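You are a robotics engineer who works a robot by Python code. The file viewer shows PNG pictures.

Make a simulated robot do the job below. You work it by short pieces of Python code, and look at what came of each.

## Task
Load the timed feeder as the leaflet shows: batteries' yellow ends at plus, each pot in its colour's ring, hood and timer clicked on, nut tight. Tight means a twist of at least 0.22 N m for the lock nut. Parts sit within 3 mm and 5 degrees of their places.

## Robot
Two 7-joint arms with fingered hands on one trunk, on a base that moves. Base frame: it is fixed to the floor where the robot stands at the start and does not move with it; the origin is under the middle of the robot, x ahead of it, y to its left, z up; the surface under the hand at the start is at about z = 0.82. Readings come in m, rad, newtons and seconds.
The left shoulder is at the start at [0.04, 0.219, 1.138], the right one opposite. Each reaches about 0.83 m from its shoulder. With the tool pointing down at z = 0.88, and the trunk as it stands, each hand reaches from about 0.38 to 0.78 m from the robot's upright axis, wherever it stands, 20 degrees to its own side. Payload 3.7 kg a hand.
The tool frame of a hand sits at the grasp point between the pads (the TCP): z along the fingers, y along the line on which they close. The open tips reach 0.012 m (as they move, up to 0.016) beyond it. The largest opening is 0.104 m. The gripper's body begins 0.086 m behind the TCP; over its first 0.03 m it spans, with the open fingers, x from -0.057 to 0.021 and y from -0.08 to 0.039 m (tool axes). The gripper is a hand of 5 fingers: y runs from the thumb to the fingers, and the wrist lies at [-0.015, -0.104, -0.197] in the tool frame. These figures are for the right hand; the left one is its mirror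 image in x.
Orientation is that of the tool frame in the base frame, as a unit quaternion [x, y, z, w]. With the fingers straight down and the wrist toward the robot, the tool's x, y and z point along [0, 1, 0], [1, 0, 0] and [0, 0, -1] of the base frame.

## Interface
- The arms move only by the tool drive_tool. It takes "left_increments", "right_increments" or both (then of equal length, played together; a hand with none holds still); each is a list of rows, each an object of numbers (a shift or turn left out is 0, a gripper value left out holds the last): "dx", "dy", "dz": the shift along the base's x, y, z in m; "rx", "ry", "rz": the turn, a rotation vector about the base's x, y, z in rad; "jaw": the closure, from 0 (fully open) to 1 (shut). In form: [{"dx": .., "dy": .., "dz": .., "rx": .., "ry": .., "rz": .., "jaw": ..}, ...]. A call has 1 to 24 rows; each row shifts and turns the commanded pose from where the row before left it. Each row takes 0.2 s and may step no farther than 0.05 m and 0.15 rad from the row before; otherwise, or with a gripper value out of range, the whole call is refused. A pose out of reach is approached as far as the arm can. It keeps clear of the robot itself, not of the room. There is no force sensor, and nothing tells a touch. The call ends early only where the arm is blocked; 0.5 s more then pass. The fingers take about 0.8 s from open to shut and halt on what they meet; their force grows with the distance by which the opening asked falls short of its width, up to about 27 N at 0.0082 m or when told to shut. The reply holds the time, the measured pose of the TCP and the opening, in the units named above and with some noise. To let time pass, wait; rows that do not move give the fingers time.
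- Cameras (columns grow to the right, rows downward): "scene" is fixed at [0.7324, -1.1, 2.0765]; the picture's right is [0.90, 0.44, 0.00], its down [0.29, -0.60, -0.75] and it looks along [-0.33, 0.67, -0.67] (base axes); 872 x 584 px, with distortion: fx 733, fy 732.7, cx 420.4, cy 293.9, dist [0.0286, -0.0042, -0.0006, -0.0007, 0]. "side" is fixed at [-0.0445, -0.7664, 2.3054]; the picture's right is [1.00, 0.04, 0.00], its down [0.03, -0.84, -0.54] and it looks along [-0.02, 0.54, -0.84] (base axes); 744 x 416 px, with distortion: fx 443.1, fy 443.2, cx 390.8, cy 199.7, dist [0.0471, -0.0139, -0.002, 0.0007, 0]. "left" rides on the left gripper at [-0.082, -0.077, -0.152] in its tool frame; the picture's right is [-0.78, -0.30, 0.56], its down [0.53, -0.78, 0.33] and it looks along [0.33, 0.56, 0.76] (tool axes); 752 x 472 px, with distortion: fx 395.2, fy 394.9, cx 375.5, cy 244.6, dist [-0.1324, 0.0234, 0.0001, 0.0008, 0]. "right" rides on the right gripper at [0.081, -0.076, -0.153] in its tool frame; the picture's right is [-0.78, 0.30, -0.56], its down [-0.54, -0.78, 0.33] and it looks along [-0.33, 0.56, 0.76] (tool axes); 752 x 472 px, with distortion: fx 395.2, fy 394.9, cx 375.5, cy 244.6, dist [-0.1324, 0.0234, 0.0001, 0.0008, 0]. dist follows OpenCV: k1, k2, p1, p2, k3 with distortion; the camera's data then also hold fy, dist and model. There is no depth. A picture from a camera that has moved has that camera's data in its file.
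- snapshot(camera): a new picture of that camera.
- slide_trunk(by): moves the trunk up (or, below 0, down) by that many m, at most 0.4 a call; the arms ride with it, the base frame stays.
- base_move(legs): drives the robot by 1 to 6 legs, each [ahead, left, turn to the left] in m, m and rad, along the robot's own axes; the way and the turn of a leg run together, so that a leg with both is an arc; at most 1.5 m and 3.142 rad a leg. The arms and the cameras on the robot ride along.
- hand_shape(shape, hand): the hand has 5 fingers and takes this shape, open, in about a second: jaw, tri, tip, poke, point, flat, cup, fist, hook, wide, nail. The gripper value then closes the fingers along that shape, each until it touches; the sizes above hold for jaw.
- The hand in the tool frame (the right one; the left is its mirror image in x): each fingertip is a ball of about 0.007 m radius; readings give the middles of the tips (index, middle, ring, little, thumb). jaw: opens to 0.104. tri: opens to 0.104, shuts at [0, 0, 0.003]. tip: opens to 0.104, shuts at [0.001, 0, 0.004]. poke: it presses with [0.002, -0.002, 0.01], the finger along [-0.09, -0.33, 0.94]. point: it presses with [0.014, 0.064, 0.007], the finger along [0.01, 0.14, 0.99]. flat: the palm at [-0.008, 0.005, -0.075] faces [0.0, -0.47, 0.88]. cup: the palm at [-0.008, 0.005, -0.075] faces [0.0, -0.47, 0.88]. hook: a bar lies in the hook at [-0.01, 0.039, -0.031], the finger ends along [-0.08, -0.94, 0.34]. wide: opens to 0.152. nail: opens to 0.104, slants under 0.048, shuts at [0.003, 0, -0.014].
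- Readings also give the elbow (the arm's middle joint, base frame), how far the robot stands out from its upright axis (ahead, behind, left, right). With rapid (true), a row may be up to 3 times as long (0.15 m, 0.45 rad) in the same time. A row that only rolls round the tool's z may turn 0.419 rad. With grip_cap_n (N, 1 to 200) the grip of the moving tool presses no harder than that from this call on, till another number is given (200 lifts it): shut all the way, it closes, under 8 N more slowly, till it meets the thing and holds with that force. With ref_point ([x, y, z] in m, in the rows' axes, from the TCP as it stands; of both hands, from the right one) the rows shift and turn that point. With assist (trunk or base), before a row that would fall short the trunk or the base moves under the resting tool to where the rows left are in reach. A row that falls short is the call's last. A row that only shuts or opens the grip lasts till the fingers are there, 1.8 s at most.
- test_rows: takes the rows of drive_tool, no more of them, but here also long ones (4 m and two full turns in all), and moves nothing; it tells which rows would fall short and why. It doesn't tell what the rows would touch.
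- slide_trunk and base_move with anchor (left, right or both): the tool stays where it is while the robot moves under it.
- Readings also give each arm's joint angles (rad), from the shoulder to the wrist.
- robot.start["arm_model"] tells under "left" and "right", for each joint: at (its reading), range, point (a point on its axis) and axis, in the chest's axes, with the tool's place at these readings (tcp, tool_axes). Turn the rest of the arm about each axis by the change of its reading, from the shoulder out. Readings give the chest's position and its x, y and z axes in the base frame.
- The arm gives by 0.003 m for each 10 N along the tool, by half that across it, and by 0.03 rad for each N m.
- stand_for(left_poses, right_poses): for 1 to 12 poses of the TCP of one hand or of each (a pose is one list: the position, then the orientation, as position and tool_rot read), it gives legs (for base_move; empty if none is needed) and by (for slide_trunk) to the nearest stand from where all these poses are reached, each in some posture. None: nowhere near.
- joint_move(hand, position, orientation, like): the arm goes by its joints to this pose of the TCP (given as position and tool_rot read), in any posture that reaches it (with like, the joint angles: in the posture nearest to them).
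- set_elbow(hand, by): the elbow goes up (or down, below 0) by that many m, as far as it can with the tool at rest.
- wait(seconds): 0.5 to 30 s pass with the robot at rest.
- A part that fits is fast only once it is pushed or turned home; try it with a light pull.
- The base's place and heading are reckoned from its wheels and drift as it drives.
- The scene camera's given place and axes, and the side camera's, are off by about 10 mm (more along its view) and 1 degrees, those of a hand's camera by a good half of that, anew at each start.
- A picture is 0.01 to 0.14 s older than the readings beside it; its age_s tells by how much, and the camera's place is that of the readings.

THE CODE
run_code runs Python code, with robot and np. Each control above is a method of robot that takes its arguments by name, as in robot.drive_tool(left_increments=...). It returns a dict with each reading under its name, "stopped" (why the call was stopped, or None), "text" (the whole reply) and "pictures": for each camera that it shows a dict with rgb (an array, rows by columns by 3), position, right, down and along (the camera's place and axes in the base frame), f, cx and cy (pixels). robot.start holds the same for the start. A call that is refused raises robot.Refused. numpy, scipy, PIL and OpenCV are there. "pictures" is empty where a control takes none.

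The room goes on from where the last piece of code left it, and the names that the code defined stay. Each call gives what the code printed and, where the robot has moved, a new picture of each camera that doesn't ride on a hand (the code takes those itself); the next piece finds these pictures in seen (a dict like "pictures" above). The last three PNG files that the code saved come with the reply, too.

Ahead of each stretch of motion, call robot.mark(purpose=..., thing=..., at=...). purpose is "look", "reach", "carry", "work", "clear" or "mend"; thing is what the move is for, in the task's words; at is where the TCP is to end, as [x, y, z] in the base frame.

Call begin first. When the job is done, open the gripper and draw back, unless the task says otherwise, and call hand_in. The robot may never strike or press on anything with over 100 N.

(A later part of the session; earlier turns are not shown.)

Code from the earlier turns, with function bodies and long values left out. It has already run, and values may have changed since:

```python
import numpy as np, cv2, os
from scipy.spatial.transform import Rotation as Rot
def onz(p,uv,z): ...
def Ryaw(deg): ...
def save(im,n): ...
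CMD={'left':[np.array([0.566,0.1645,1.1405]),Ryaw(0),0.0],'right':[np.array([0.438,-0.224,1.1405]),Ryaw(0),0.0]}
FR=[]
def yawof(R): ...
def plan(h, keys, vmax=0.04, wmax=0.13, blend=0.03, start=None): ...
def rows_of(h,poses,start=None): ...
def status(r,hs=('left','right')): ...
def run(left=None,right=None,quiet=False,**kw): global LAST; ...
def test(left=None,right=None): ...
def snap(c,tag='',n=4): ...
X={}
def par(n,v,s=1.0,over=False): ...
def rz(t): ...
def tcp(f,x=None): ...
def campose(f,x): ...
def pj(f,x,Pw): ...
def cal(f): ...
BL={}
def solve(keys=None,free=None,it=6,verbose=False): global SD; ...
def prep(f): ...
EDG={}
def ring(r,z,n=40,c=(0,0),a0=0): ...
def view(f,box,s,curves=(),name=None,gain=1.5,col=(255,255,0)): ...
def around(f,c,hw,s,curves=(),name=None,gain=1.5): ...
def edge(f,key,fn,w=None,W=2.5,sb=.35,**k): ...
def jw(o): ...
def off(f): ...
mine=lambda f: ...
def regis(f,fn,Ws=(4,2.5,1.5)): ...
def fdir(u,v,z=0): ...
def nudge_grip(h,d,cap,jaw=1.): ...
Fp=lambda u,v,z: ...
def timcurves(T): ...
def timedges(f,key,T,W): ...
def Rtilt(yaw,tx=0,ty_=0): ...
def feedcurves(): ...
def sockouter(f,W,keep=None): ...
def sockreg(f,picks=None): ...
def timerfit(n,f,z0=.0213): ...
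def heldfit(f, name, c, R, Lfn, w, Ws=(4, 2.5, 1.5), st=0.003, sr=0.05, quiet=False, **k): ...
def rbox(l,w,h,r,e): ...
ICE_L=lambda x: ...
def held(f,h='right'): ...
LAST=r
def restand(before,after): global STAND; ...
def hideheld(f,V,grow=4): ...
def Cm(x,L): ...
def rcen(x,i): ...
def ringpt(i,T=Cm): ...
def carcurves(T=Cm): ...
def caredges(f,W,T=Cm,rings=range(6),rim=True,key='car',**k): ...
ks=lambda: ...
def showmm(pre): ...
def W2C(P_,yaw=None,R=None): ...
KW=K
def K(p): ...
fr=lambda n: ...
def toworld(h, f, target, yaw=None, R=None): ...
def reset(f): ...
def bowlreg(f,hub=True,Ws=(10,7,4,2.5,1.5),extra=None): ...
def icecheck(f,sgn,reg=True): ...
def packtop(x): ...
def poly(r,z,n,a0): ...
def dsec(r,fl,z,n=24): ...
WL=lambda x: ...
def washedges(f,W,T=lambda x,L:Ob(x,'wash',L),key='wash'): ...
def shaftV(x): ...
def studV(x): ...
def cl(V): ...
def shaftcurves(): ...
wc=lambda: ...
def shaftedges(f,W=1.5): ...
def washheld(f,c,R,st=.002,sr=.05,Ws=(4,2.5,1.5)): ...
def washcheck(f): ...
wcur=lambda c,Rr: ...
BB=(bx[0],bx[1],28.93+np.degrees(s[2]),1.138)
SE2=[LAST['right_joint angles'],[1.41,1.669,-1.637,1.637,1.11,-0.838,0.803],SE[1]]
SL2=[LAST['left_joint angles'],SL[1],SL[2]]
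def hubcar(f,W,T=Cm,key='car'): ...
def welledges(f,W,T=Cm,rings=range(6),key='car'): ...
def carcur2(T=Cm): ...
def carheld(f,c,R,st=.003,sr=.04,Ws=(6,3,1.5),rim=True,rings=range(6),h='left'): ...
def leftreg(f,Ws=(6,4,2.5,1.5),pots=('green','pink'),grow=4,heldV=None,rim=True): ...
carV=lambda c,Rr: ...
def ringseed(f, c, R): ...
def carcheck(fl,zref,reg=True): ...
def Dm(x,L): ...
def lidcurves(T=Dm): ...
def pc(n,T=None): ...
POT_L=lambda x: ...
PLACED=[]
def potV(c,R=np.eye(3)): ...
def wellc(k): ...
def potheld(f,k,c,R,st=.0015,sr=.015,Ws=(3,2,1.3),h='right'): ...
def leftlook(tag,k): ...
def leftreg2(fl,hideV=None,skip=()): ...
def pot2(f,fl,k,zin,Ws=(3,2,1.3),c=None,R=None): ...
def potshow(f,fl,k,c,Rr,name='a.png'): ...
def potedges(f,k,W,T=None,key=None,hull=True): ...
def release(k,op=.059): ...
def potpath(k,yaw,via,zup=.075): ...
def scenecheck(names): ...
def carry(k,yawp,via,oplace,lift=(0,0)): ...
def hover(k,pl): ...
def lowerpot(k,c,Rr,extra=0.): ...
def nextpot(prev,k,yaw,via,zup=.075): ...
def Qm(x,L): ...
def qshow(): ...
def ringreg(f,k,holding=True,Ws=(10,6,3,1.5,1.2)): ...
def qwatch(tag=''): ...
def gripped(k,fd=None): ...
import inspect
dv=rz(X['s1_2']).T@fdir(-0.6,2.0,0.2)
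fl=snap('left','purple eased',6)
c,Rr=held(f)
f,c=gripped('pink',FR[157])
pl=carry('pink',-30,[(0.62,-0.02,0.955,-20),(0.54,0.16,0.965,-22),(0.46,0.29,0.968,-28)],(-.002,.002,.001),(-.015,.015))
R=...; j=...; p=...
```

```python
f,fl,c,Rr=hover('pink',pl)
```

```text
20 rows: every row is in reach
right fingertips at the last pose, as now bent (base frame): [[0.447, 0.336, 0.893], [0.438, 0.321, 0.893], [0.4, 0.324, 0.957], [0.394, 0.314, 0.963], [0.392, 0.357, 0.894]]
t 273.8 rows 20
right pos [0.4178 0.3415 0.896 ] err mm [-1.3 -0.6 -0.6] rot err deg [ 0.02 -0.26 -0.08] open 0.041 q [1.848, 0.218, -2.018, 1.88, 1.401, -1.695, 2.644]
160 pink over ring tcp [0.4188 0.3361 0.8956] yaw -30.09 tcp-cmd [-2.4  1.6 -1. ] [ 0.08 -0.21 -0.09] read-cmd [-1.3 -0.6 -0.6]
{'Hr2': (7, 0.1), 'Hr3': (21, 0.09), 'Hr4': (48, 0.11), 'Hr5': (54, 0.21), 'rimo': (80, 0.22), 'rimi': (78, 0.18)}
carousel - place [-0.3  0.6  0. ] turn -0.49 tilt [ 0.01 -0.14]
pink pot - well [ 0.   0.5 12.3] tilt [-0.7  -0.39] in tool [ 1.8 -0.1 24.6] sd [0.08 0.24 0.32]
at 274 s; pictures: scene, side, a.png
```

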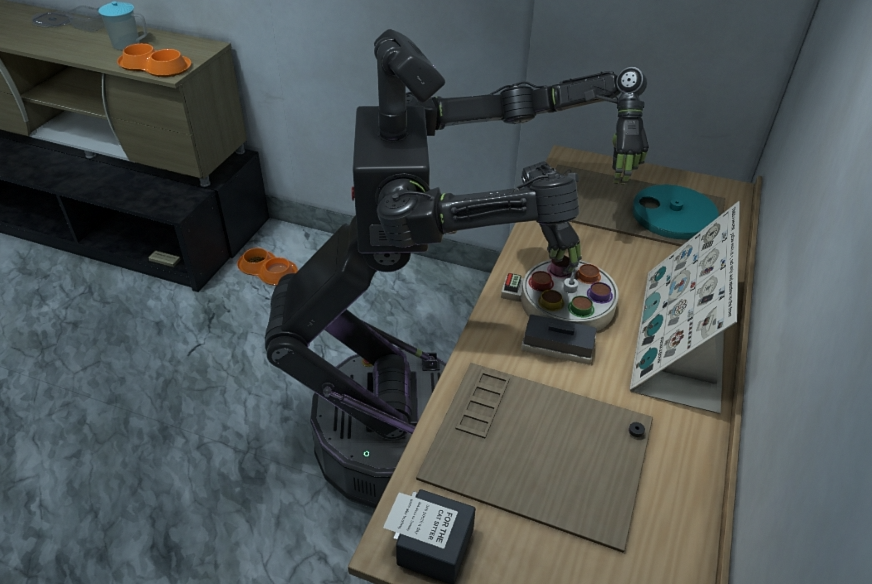

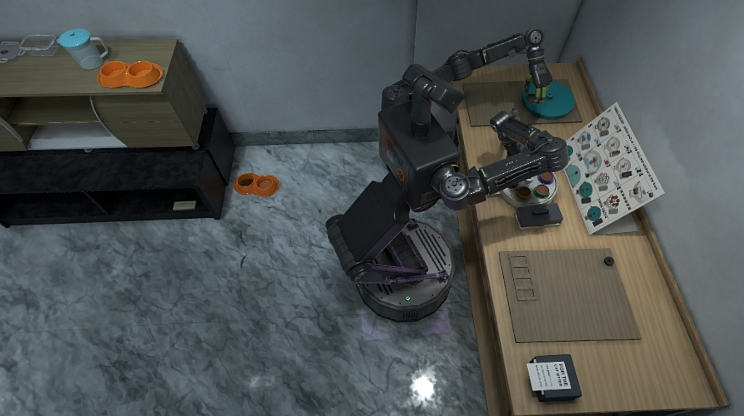

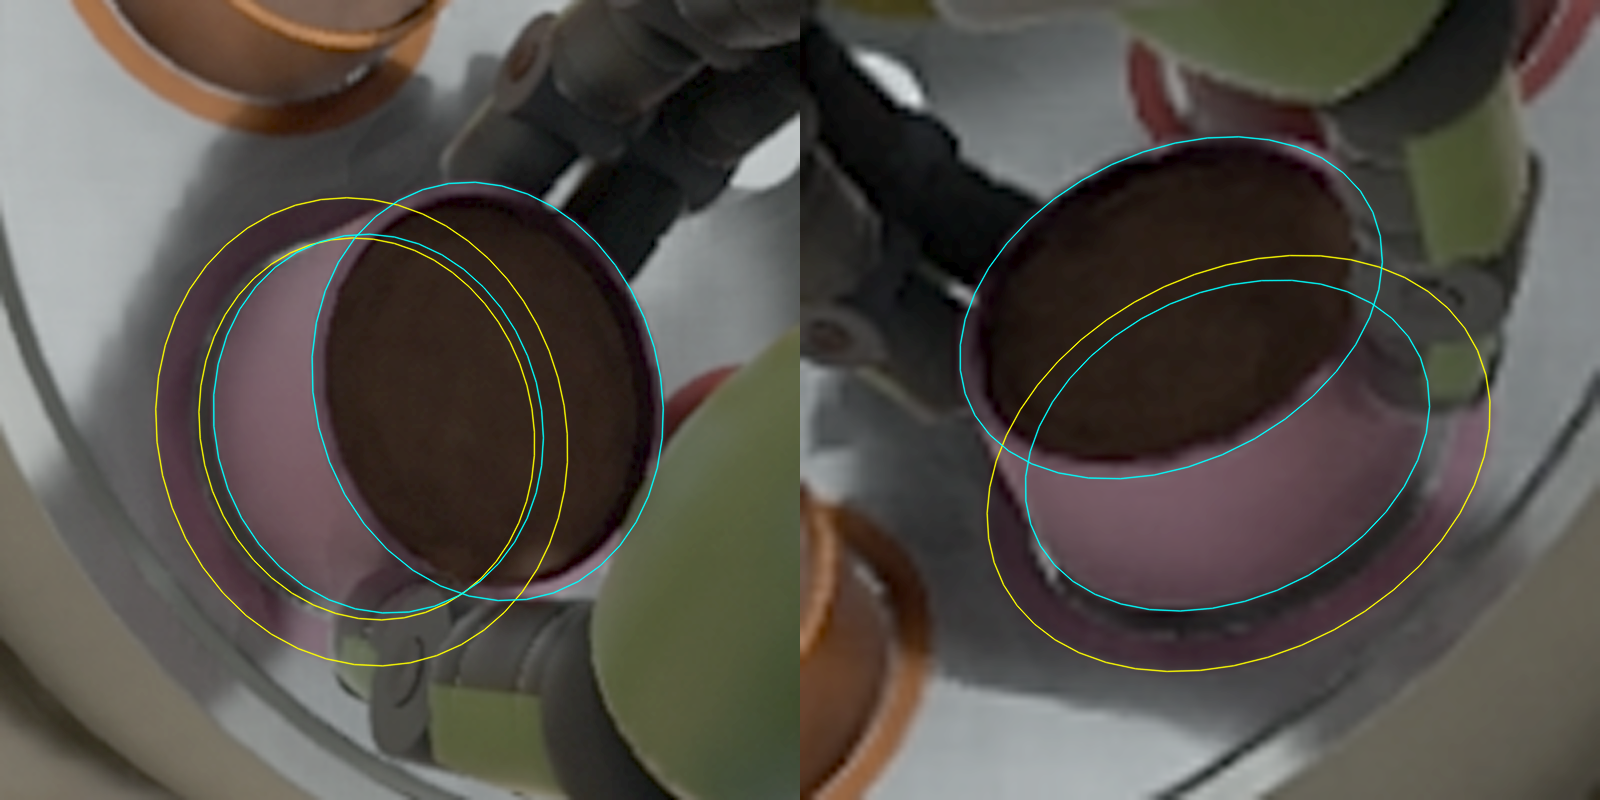

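```python
d,o=lowerpot('pink',c,Rr,.0003)
```

```text
t 275.0 rows 5
right pos [0.4186 0.341  0.8855] err mm [-0.5 -0.6  1.5] rot err deg [ 0.02 -0.26 -0.08] open 0.041 q [1.826, 0.213, -2.032, 1.874, 1.381, -1.684, 2.655]
162 pink in well tcp [0.4197 0.3353 0.8853] yaw -30.06 tcp-cmd [-1.5  1.2  1.3] [ 0.06 -0.26 -0.06] read-cmd [-0.5 -0.6  1.5]
{'Hr2': (7, 0.07), 'Hr3': (22, 0.12), 'Hr4': (43, 0.12), 'Hr5': (48, 0.16), 'rimo': (80, 0.17), 'rimi': (81, 0.19)}
carousel - place [-0.2  0.5  0. ] turn -0.53 tilt [-0.08 -0.05]
pot - well by the hand [ 0.9 -0.4  2. ]
at 275 s; pictures: scene, side, a.png
```

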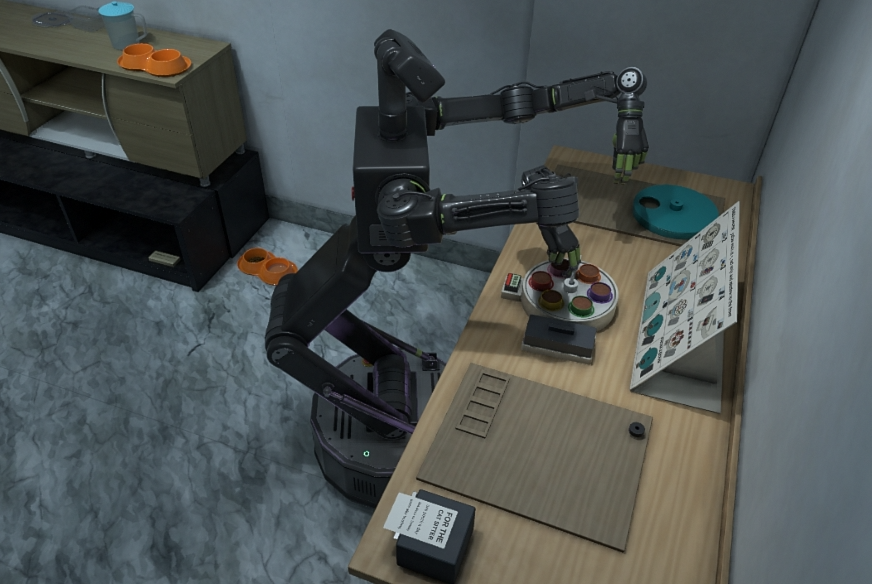

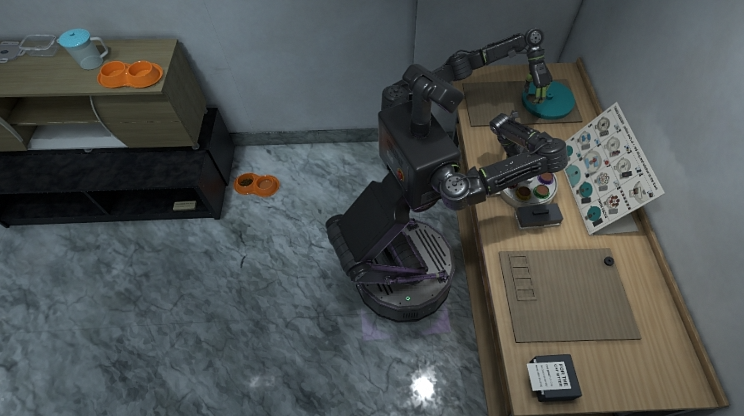

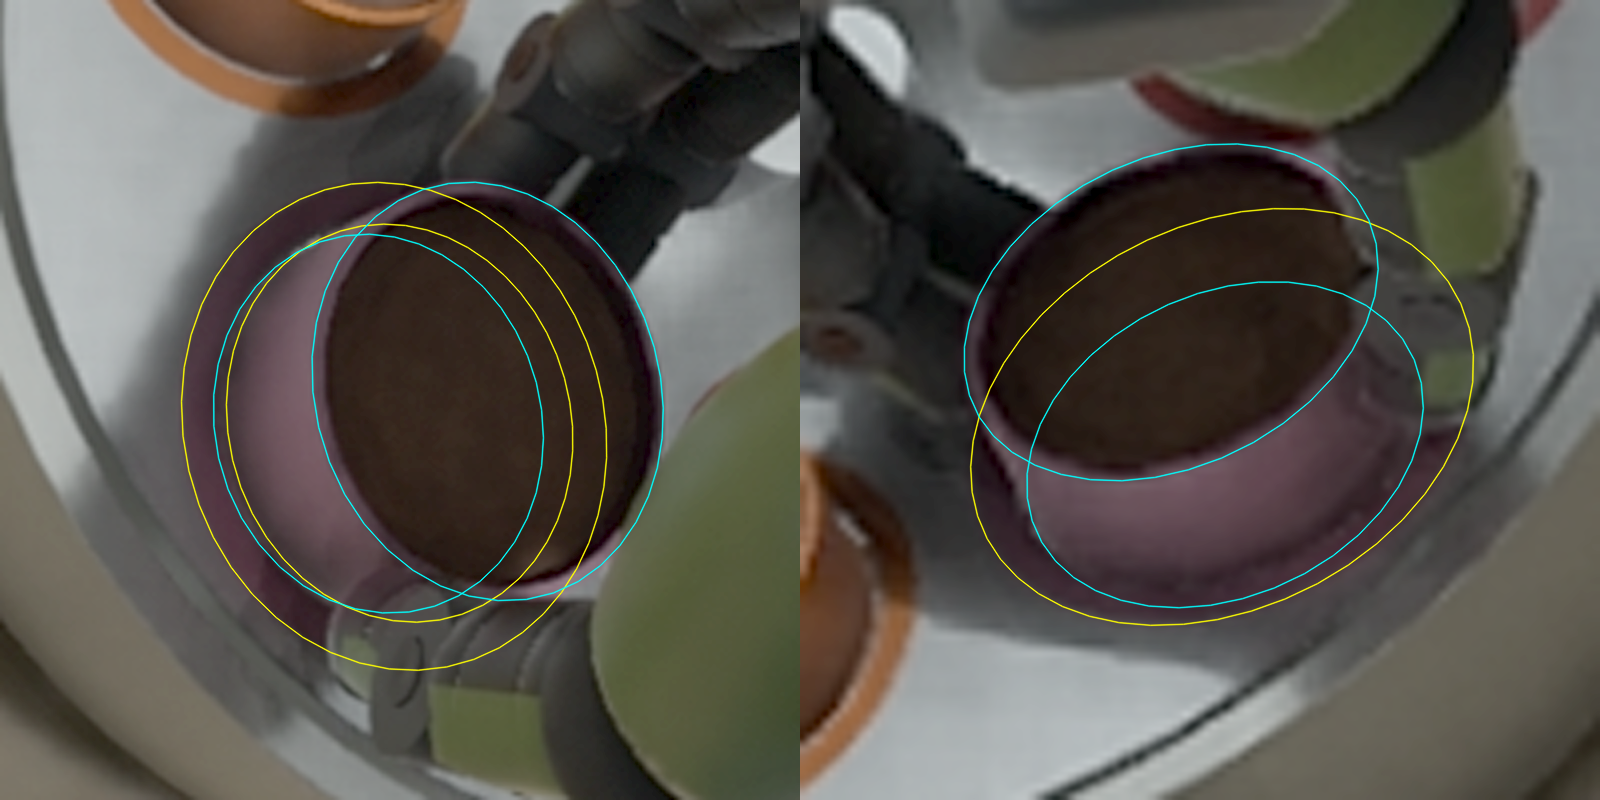

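```python
nc=np.array([X['nut_x'],X['nut_y'],X['M_z']+.007])
good=[]
for i,f_ in (FR.items() if isinstance(FR,dict) else enumerate(FR)):
    try:
        uv=np.ravel(pj(f_,nc[None]))
    except Exception as e:
        print(e);break
    h,w=f_['rgb'].shape[:2]
    if 15<uv[0]<w-15 and 15<uv[1]<h-15 and f_['cam'] in('left','right'): good.append((i,f_['cam'],np.round(uv[:2]).astype(int).tolist(),round(float(np.linalg.norm(tcp(f_)[0]-nc)),2)))
print(good)
```

```text
pj() missing 1 required positional argument: 'Pw'
[]
at 275 s; pictures: none, as the robot has not moved
```

```python
good=[]
for i,f_ in enumerate(FR):
    if f_['cam'] not in('left','right'): continue
    prep(f_);R_,C_=campose(f_,X);q=(nc-C_)@R_.T
    if q[2]<.05 or np.hypot(q[0],q[1])>1.3*q[2]: continue
    uv=pj(f_,X,nc)[0];h,w=f_['rgb'].shape[:2]
    if 15<uv[0]<w-15 and 15<uv[1]<h-15: 
        d=nc-C_;good.append((i,f_['cam'],np.round(uv).astype(int).tolist(),round(float(np.linalg.norm(d)),2),round(float(np.degrees(np.arcsin(-d[2]/np.linalg.norm(d)))))))
print(good)
sel=[g for g in good if g[3]<.45][:12]
ims=[]
for g in sel:
    hw=int(9.5/g[3]);im=around(FR[g[0]],nc,hw,8,gain=2.);im=cv2.resize(im,(400,400),interpolation=cv2.INTER_AREA);cv2.putText(im,str(g[0]),(5,20),0,.7,(255,255,0),2);ims.append(im)
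while len(ims)%4: ims.append(np.zeros_like(ims[0]))
save(np.vstack([np.hstack(ims[i:i+4]) for i in range(0,len(ims),4)]),'a.png')
```

```text
[(2, 'left', [622, 169], 0.53, 61), (3, 'right', [210, 113], 0.59, 51), (4, 'left', [565, 67], 0.6, 46), (5, 'right', [333, 118], 0.52, 43), (8, 'right', [445, 74], 0.46, 28), (10, 'right', [473, 48], 0.44, 23), (11, 'right', [473, 49], 0.44, 23), (14, 'left', [562, 67], 0.6, 46), (17, 'left', [562, 67], 0.6, 46), (22, 'left', [562, 68], 0.6, 46), (26, 'left', [562, 68], 0.6, 46), (31, 'right', [504, 241], 0.41, 33), (32, 'left', [562, 67], 0.6, 46), (34, 'right', [505, 241], 0.41, 33), (36, 'left', [562, 67], 0.6, 46), (37, 'right', [521, 184], 0.41, 28), (39, 'right', [521, 183], 0.41, 28), (40, 'right', [520, 184], 0.41, 28), (42, 'right', [522, 184], 0.41, 28), (45, 'left', [562, 67], 0.6, 46), (48, 'left', [562, 67], 0.6, 46), (50, 'left', [562, 68], 0.6, 46), (52, 'left', [562, 67], 0.6, 46), (54, 'left', [562, 67], 0.6, 46), (56, 'left', [561, 68], 0.6, 46), (58, 'left', [562, 67], 0.6, 46), (60, 'left', [562, 68], 0.6, 46), (67, 'left', [561, 67], 0.6, 46), (87, 'right', [368, 266], 0.33, 52), (88, 'right', [221, 149], 0.24, 55), (90, 'right', [227, 118], 0.22, 51), (91, 'right', [227, 117], 0.21, 51), (92, 'right', [643, 261], 0.57, 18), (93, 'right', [649, 259], 0.56, 17), (94, 'right', [652, 262], 0.56, 17), (95, 'right', [652, 261], 0.56, 17), (96, 'right', [507, 408], 0.29, 39), (97, 'right', [529, 408], 0.28, 35), (98, 'right', [531, 408], 0.28, 35), (99, 'right', [507, 408], 0.29, 38), (100, 'right', [584, 342], 0.58, 26), (101, 'right', [616, 331], 0.57, 23), (102, 'right', [629, 327], 0.56, 22), (103, 'right', [651, 321], 0.55, 19), (104, 'right', [652, 321], 0.55, 19), (106, 'right', [396, 271], 0.27, 49), (110,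 'left', [296, 102], 0.58, 29), (112, 'left', [274, 97], 0.56, 25), (113, 'left', [281, 75], 0.55, 24), (114, 'left', [263, 72], 0.55, 22), (115, 'left', [256, 82], 0.55, 22), (116, 'left', [249, 89], 0.55, 22), (117, 'left', [249, 90], 0.55, 22), (118, 'right', [425, 261], 0.25, 44), (119, 'left', [344, 16], 0.83, 26), (120, 'left', [345, 16], 0.83, 25), (121, 'right', [596, 331], 0.5, 26), (122, 'left', [345, 16], 0.83, 25), (123, 'right', [607, 328], 0.49, 24), (124, 'left', [345, 16], 0.83, 25), (127, 'left', [345, 16], 0.83, 25), (129, 'right', [499, 100], 0.52, 24), (130, 'left', [345, 16], 0.83, 25), (131, 'right', [505, 96], 0.52, 23), (132, 'left', [345, 16], 0.83, 25), (133, 'right', [28, 137], 0.21, 57), (134, 'left', [345, 16], 0.83, 26), (135, 'right', [29, 139], 0.21, 57), (136, 'right', [620, 278], 0.6, 21), (137, 'left', [345, 16], 0.83, 25), (138, 'right', [628, 271], 0.6, 20), (139, 'left', [345, 17], 0.83, 25), (141, 'left', [345, 16], 0.83, 26), (142, 'left', [345, 16], 0.83, 26), (145, 'left', [345, 16], 0.83, 25), (147, 'left', [345, 16], 0.83, 25), (148, 'right', [478, 21], 0.51, 20), (149, 'left', [345, 17], 0.83, 26), (150, 'right', [478, 21], 0.51, 20), (151, 'right', [624, 380], 0.54, 24), (152, 'left', [345, 16], 0.83, 25), (153, 'right', [634, 379], 0.53, 22), (154, 'left', [345, 16], 0.83, 25), (155, 'right', [635, 380], 0.53, 22), (156, 'left', [345, 16], 0.83, 25), (157, 'right', [226, 310], 0.18, 72), (158, 'left', [345, 16], 0.83, 26), (159, 'right', [217, 310], 0.18, 73), (160, 'right', [541, 105], 0.63, 20), (161, 'left', [345, 16], 0.83, 25), (162, 'right', [547, 102], 0.62, 19), (163, 'left', [345, 16], 0.83, 25)]
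at 275 s; pictures: a.png
```

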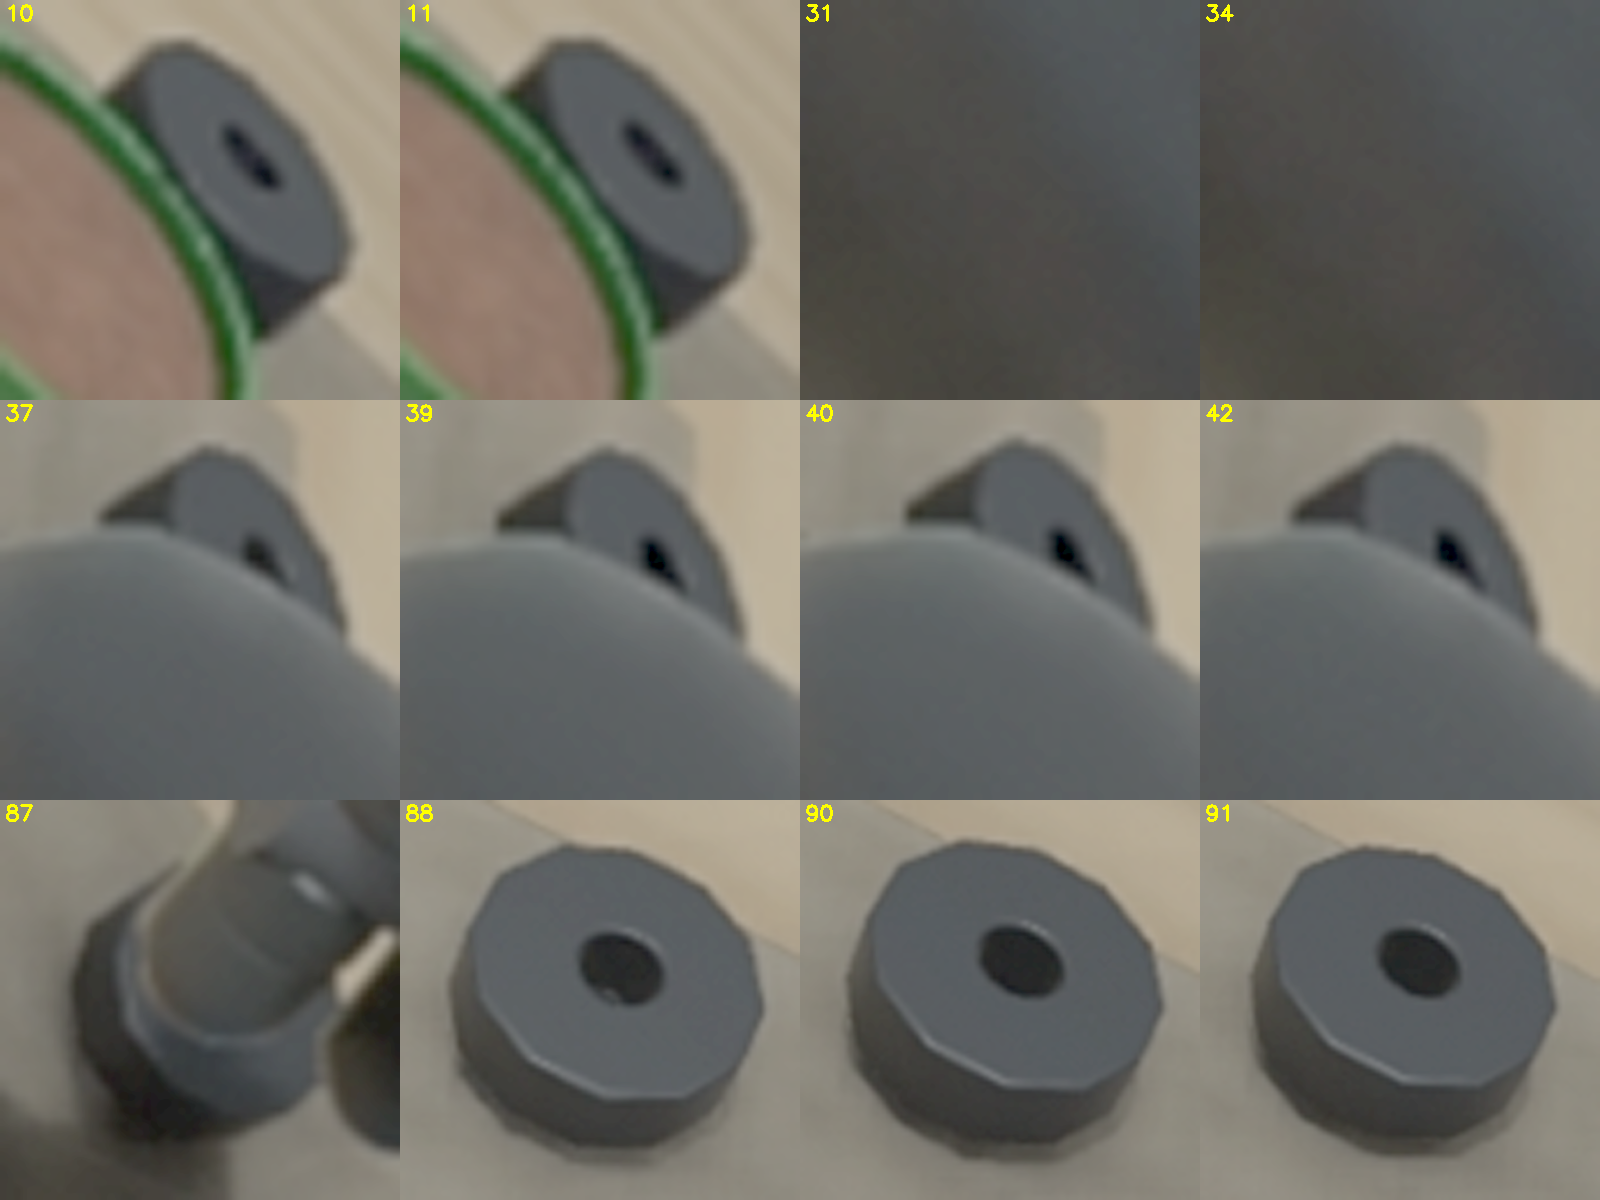

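```python
par('N_x',X['nut_x'],.002,True);par('N_y',X['nut_y'],.002,True);par('N_r',.0162,.002,True);par('N_h',.0125,.003,True);par('N_br',.0048,.001,True)
f=FR[159]
# corners picked in the zoomed view of frame 159
cor=np.array([[462,218],[590,240],[693,318],[750,437],[742,565],[403,722],[330,268]])/7+[150,240]-.5+.5/7
Pc=np.array([np.ravel(onz(f,c_,X['M_z']+.0125)) for c_ in cor]);print(Pc)
a=np.arctan2(Pc[:,1]-X['N_y'],Pc[:,0]-X['N_x']);print(np.degrees(a)%30,np.hypot(Pc[:,1]-X['N_y'],Pc[:,0]-X['N_x']))
```

```text
[[ 0.7335 -0.0327  0.8431]
 [ 0.7339 -0.0405  0.8431]
 [ 0.7304 -0.0476  0.8431]
 [ 0.7236 -0.0522  0.8431]
 [ 0.7157 -0.0528  0.8431]
 [ 0.7035 -0.0345  0.8431]
 [ 0.7287 -0.0258  0.8431]]
[16.8812 24.4905 24.5752 29.7149 22.0952 24.3253  8.3563] [0.0191 0.0148 0.01   0.0064 0.0078 0.0209 0.0224]
at 275 s; pictures: none, as the robot has not moved
```

```python
Pc=onz(cal(f),cor,X['M_z']+.0125)
a=np.arctan2(Pc[:,1]-X['N_y'],Pc[:,0]-X['N_x']);print(np.degrees(a)%30,np.hypot(Pc[:,1]-X['N_y'],Pc[:,0]-X['N_x']))
par('N_th',np.angle(np.mean(np.exp(12j*a)))/12,.2,True)
Nm=lambda x,L:np.atleast_2d(L)@rz(x['N_th']).T+[x['N_x'],x['N_y'],x['M_z']]
NL=lambda x:np.vstack([ring(x['N_r'],0,12),ring(x['N_r'],x['N_h'],12)])
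def nutedges(f,W,T=Nm,key='N',through=True,w=(-1,-1,-1),bore=True):
    edge(f,key+'o',lambda x:T(x,NL(x)),w,W,hull=True,sig=.5,step=2.5)
    if bore: edge(f,key+'b',lambda x:T(x,ring(x['N_br'],x['N_h'],24)),(-1,-1,-1),min(W,2.5),closed=True,step=1.5,minG=4,sb=.2)
def nutcurves(T=Nm): return [cl(T(X,ring(X['N_r'],z,12))) for z in(0,X['N_h'])]+[cl(T(X,ring(X['N_br'],z,24))) for z in(0,X['N_h'])]
ids=[88,90,91,133,135,157,159]
for i in ids: BL.pop(('ed','nut',i),None);EDG.pop(('ed','nut',i),None)
for W in (4,2.5,1.5,1.5):
    for i in ids: nutedges(FR[i],W)
    solve([k for i in ids for k in mine(FR[i]) if not str(k[1]).startswith('H')],lambda n:n.startswith('N_') or any(n.startswith(f'f{i}_t') for i in (157,159)),5)
print({k:(round(X[k]*1e3,2),round(SD[k]*1e3,2)) for k in X if k.startswith('N_')},np.degrees(X['N_th']))
ims=[]
for i in ids+[118]:
    im=around(FR[i],nc,50,8,nutcurves(),gain=2.);im=cv2.resize(im,(400,400),interpolation=cv2.INTER_AREA);cv2.putText(im,str(i),(5,20),0,.7,(255,255,0),2);ims.append(im)
save(np.vstack([np.hstack(ims[i:i+4]) for i in range(0,len(ims),4)]),'a.png')
for i in (157,159): off(FR[i])
```

```text
[16.3881 17.5441 18.4801 18.4273 19.1685 18.6662 17.7783] [0.0161 0.0161 0.0161 0.0162 0.0162 0.0156 0.0158]
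{'N_x': (np.float64(720.1), np.float64(0.03)), 'N_y': (np.float64(-46.79), np.float64(0.02)), 'N_r': (np.float64(15.91), np.float64(0.07)), 'N_h': (np.float64(14.69), np.float64(0.05)), 'N_br': (np.float64(4.78), np.float64(0.04)), 'N_th': (np.float64(-215.66), np.float64(5.19))} -12.35665099689398
157 pink down tcp [ 0.7222 -0.1116  0.8527] yaw -19.76 tcp-cmd [-0.7  2.1 -0.5] [-0.06 -0.05  0.24] read-cmd [-1.8  1.1 -0.1]
159 pink gripped tcp [ 0.7222 -0.115   0.8549] yaw -19.81 tcp-cmd [-1.2  1.2  0.3] [ 0.01 -0.1   0.19] read-cmd [-1.9  1.5  1.3]
at 275 s; pictures: a.png
```

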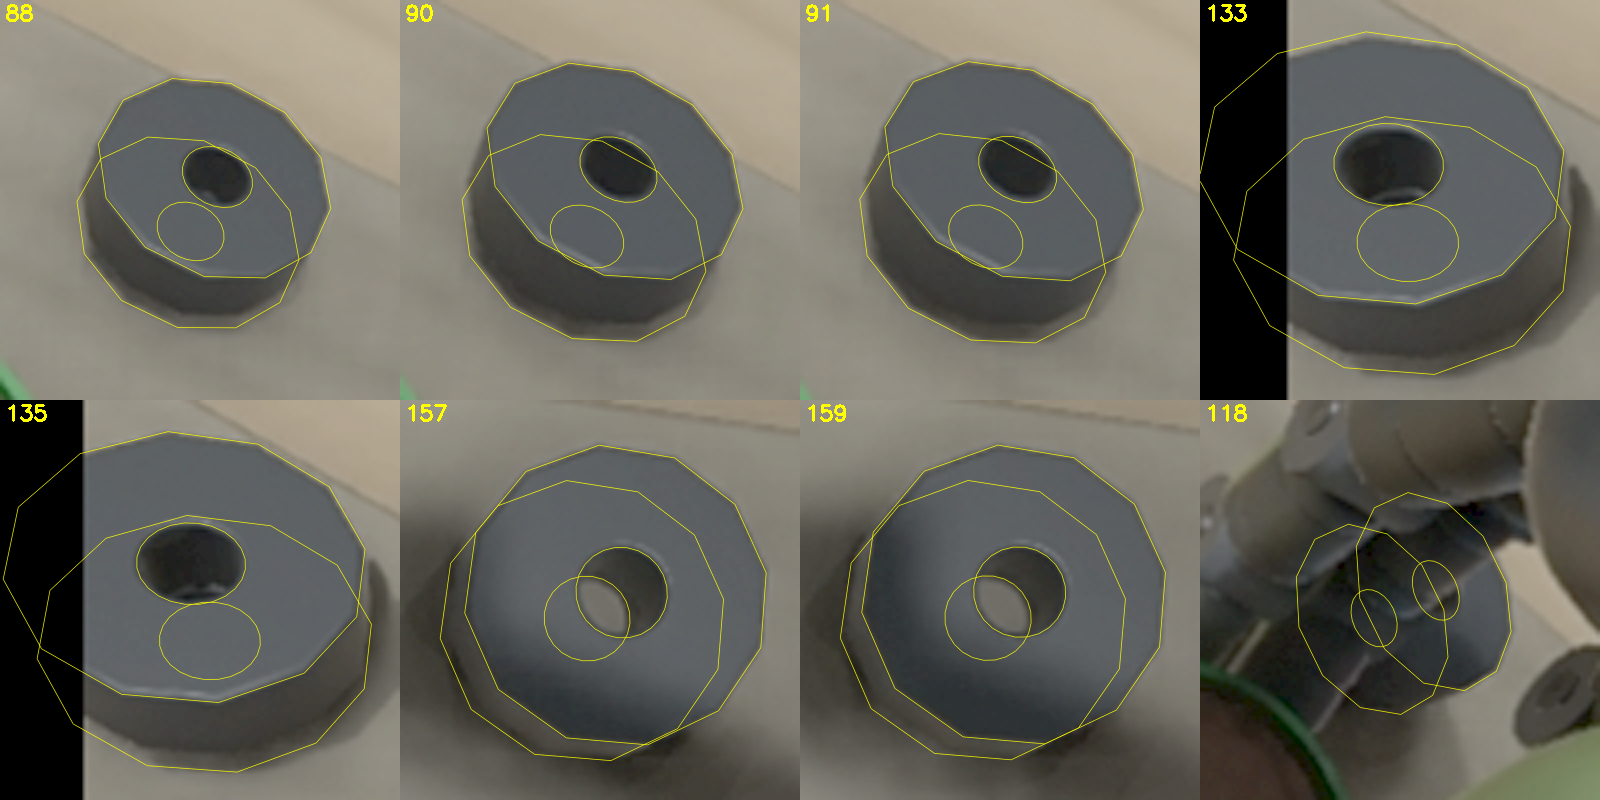

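```python
print(BB,LAST['chest_position'] if 'chest_position' in LAST else [k for k in LAST],SE2,SL2)
stud=Fp(0,0,.93)
def rowsW(h,keys):
    # long rows for test_rows
    p,R,j=CMD[h];out=[]
    for P_,R_ in keys:
        d=P_-p;w=Rot.from_matrix(R_@R.T).as_rotvec();out.append(dict(dx=d[0],dy=d[1],dz=d[2],rx=w[0],ry=w[1],rz=w[2]));p,R=P_,R_
    return [{k:float(v) for k,v in r.items()} for r in out]
for ys in (range(-30,301,15),range(-30,-121,-10)):
    keys=[W2C(Fp(0,0,.95),y) for y in ys]
    r=robot.test_rows(right_increments=rowsW('right',keys));print(list(ys),r['text'])
```

```text
(np.float64(-0.003654855165490034), np.float64(0.2026274937895009), np.float64(28.492925421627103), 1.138) ['stopped', 'text', 't', 'left_position', 'left_tool_rot', 'left_opening', 'left_shape', 'left_fingertips', 'left_joint angles', 'left_elbow', 'right_position', 'right_tool_rot', 'right_opening', 'right_shape', 'right_fingertips', 'right_joint angles', 'right_elbow', "right joints allow a turn about the tool's z of", 'trunk travel left (down, up)', 'robot x, y, heading', 'stands out', 'chest position', 'chest axes', 'pictures'] [[1.319, 0.763, -1.597, 2.171, 0.623, -1.618, 1.758], [1.41, 1.669, -1.637, 1.637, 1.11, -0.838, 0.803], [1.569, 0.087, -1.751, 1.199, 2.103, -0.911, -0.833]] [[1.368, 0.897, -0.648, 1.655, 1.311, -1.703, 0.197], [1.569, 0.087, -1.751, 1.199, 2.103, -0.911, -0.833], [1.34, 0.564, -1.511, 2.279, 0.733, -1.66, 1.56]]
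[-30, -15, 0, 15, 30, 45, 60, 75, 90, 105, 120, 135, 150, 165, 180, 195, 210, 225, 240, 255, 270, 285, 300] right hand would fall short: row 21, 22, 23 (row 21: joint 6, 7 at its end (1 is at the shoulder); short by 0.0 m and 0.14 rad; another posture of the arm reaches the last pose; with assist the robot looks for a place from which the rows are in reach)
right fingertips at the last pose, as now bent (base frame): [[0.485, 0.269, 0.947], [0.469, 0.261, 0.947], [0.439, 0.281, 1.017], [0.428, 0.276, 1.022], [0.448, 0.315, 0.948]]
[-30, -40, -50, -60, -70, -80, -90, -100, -110, -120] right hand would fall short: row 9, 10 (row 9: joint 3, 7 at its end (1 is at the shoulder); short by 0.002 m and 0.14 rad; another posture of the arm reaches the last pose; with assist the robot looks for a place from which the rows are in reach)
right fingertips at the last pose, as now bent (base frame): [[0.457, 0.26, 0.947], [0.442, 0.27, 0.947], [0.444, 0.306, 1.017], [0.434, 0.313, 1.022], [0.478, 0.315, 0.948]]
at 275 s; pictures: scene, side
```

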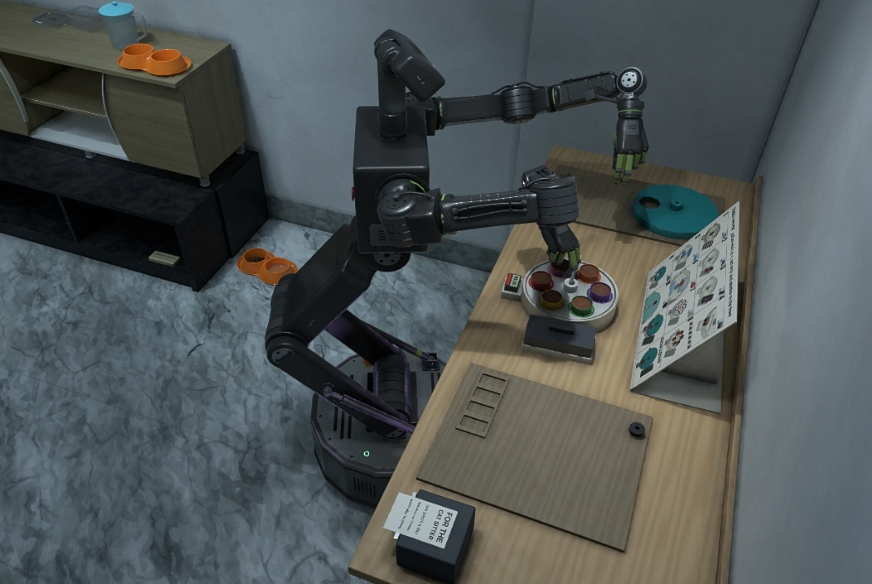

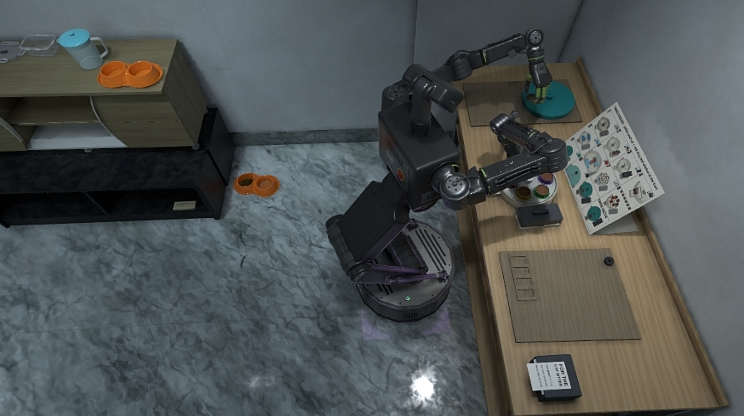

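```python
view(FR[163],(380,0,660,220),5,[],'l.png');view(FR[162],(250,130,550,430),4,shaftcurves() if callable(shaftcurves) else [],'r.png')
print(LAST['right_fingertips'],LAST["right joints allow a turn about the tool's z of"],LAST['chest position'],LAST['robot x, y, heading'],LAST['stands out'])
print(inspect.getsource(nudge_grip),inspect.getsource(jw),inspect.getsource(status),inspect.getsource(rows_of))
```

```text
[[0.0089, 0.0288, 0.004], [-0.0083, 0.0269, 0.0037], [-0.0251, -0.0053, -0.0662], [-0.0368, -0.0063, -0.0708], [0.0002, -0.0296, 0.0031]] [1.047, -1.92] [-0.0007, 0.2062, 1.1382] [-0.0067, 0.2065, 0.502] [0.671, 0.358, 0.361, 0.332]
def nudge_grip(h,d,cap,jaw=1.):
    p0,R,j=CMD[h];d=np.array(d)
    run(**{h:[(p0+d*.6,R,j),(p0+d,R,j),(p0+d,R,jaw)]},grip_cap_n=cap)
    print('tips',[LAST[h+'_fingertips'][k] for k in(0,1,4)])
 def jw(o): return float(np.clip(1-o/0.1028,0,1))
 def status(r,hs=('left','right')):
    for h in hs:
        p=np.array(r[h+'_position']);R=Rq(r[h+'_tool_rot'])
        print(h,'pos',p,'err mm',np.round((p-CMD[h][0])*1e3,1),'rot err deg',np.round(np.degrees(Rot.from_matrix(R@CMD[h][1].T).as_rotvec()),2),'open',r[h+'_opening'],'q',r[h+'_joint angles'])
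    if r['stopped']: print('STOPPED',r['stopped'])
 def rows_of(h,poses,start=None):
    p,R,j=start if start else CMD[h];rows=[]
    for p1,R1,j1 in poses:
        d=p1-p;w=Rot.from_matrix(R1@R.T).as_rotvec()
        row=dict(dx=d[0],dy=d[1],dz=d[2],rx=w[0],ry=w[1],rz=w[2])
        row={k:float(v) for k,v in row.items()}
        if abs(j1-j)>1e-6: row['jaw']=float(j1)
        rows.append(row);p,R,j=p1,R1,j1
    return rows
at 275 s; pictures: l.png, r.png
```

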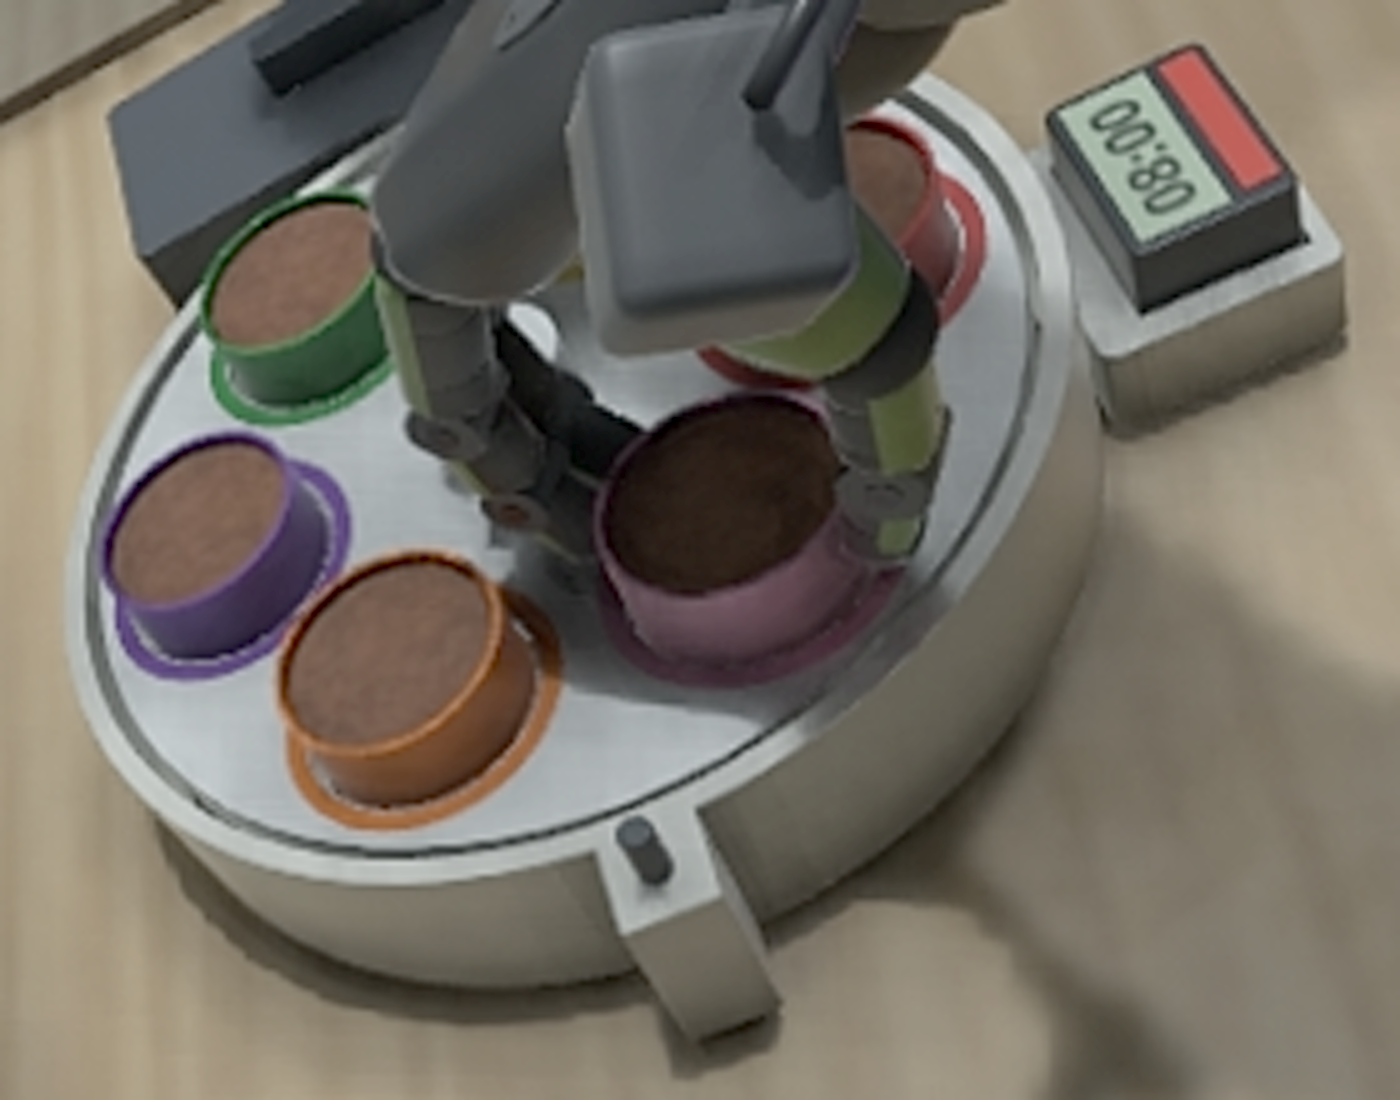

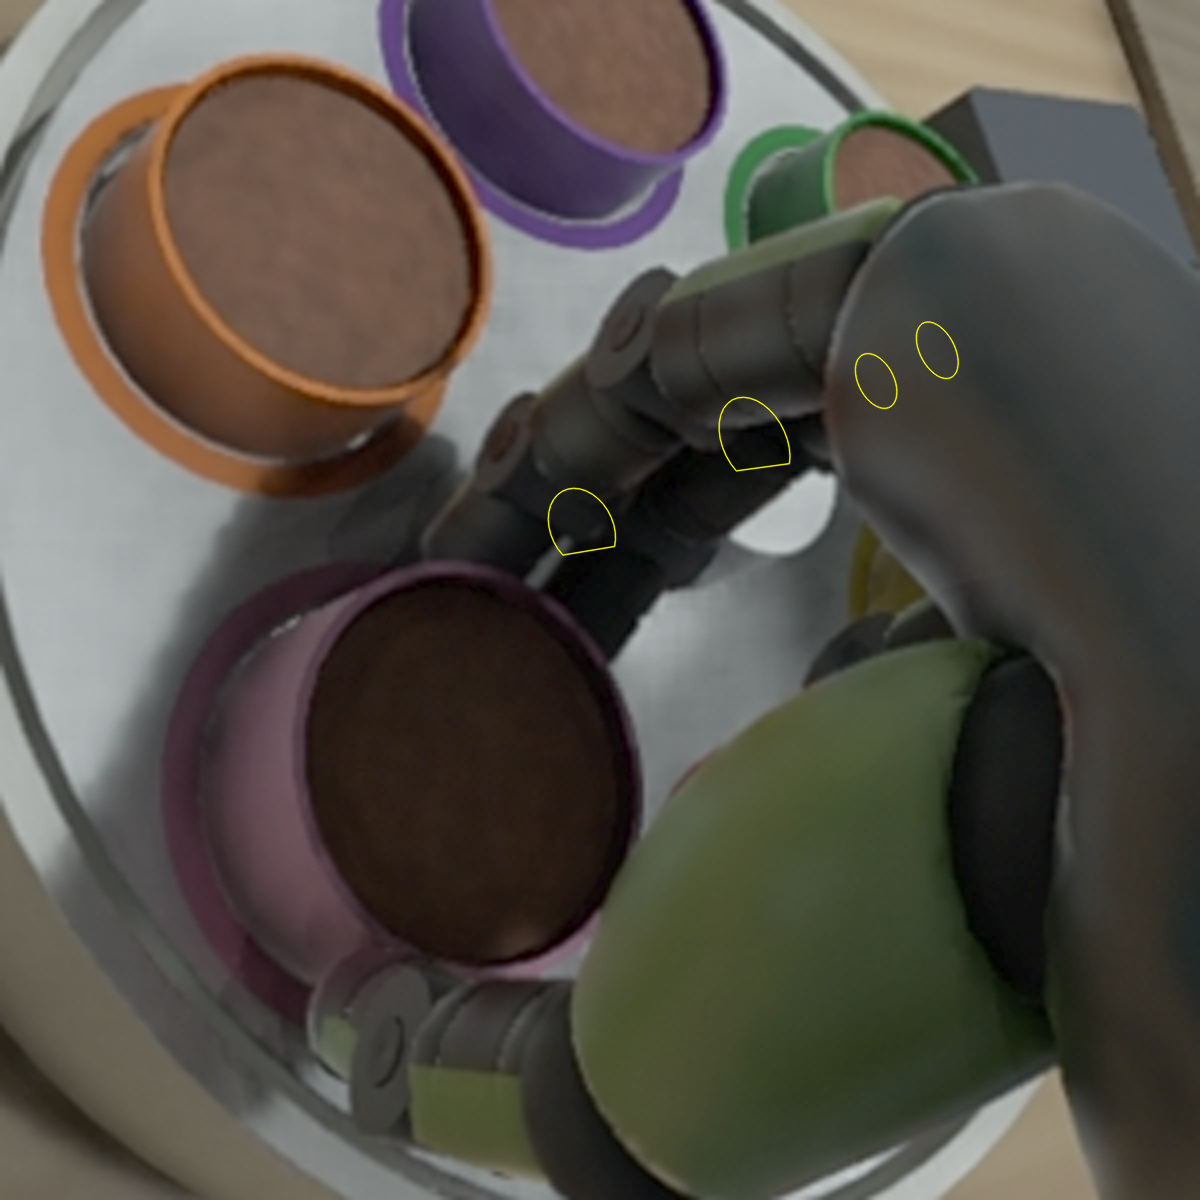

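```python
p,R,j=CMD['right']
robot.mark(purpose='carry',thing='pink pot',at=[float(v) for v in p-[0,0,.0019]])
run(right=[(p+[-.0003,.0002,-.0012],R,j),(p+[-.0005,.0003,-.0019],R,j)])
NY=np.degrees(X['N_th'])-15
print('nut yaw',NY)
j0=CMD['right'][2];CMD['right'][2]=jw(.057)
p=np.array(CMD['right'][0]);g=np.array([X['N_x'],X['N_y'],0])+Ryaw(NY)@[.0,.0012,0]-[-.001,.0018,0]
keys=[(p+[0,0,.025],None,None,.018),(p+[0,0,.075],None,None,.035),KW((0.54,0.17,0.965),NY,jw(.050),.047),KW((0.655,-0.005,0.945),NY,None,.047),
      KW(g+[0,0,.91],NY,None,.04),KW(g+[0,0,.866],NY,None,.026),KW(g+[0,0,X['M_z']+.0155],NY,None,.010)]
pl=plan('right',keys,wmax=.14);t=test(right=pl);CMD['right'][2]=j0
if 'short' not in t['text'] and len(pl)<=24:
    release('pink',.057)
    robot.mark(purpose='reach',thing='lock nut',at=[float(v) for v in pl[-1][0]])
    r=run(right=pl)
    f=snap('right','nut down');regis(f,lambda f,W:nutedges(f,W),(8,5,3,1.5));pt,Rt=tcp(f)
    print('nut in tool',np.round(Rt.T@(np.array([X['N_x'],X['N_y'],X['M_z']])-pt)*1e3,1))
    view(f,(220,180,520,440),4,nutcurves(),'r.png')
    fq=qwatch('pink placed');view(fq,(380,0,660,220),4,[cl(ring(X['pot_r'],X['pot_h'])+wellc(q)) for q in PLACED],'l.png')
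```

```text
t 275.5 rows 2
right pos [0.4174 0.3418 0.8846] err mm [-1.2 -0.1  2.5] rot err deg [ 0.02 -0.26 -0.08] open 0.041 q [1.822, 0.211, -2.033, 1.871, 1.377, -1.684, 2.656]
nut yaw -27.356650996893983
20 rows: every row is in reach
right fingertips at the last pose, as now bent (base frame): [[0.751, -0.044, 0.843], [0.742, -0.059, 0.843], [0.706, -0.059, 0.913], [0.7, -0.07, 0.918], [0.696, -0.026, 0.844]]
t 281.9 rows 20
right pos [ 0.7228 -0.0392  0.8482] err mm [-0.2  0.   2.1] rot err deg [ 0.12 -0.2   0.1 ] open 0.0506 q [1.742, 1.201, -2.119, 1.4, 1.005, -1.011, 1.459]
164 nut down tcp [ 0.7223 -0.0467  0.8471] yaw -27.31 tcp-cmd [0.1 2.5 1. ] [ 0.15 -0.14  0.05] read-cmd [-0.2  0.   2.1]
nut in tool [-1.2 -1.9 16.5]
carousel - place [-0.5  0.8  0. ] turn -0.54 tilt [0.03 0.04]
at 282 s; pictures: scene, side, r.png, l.png
```

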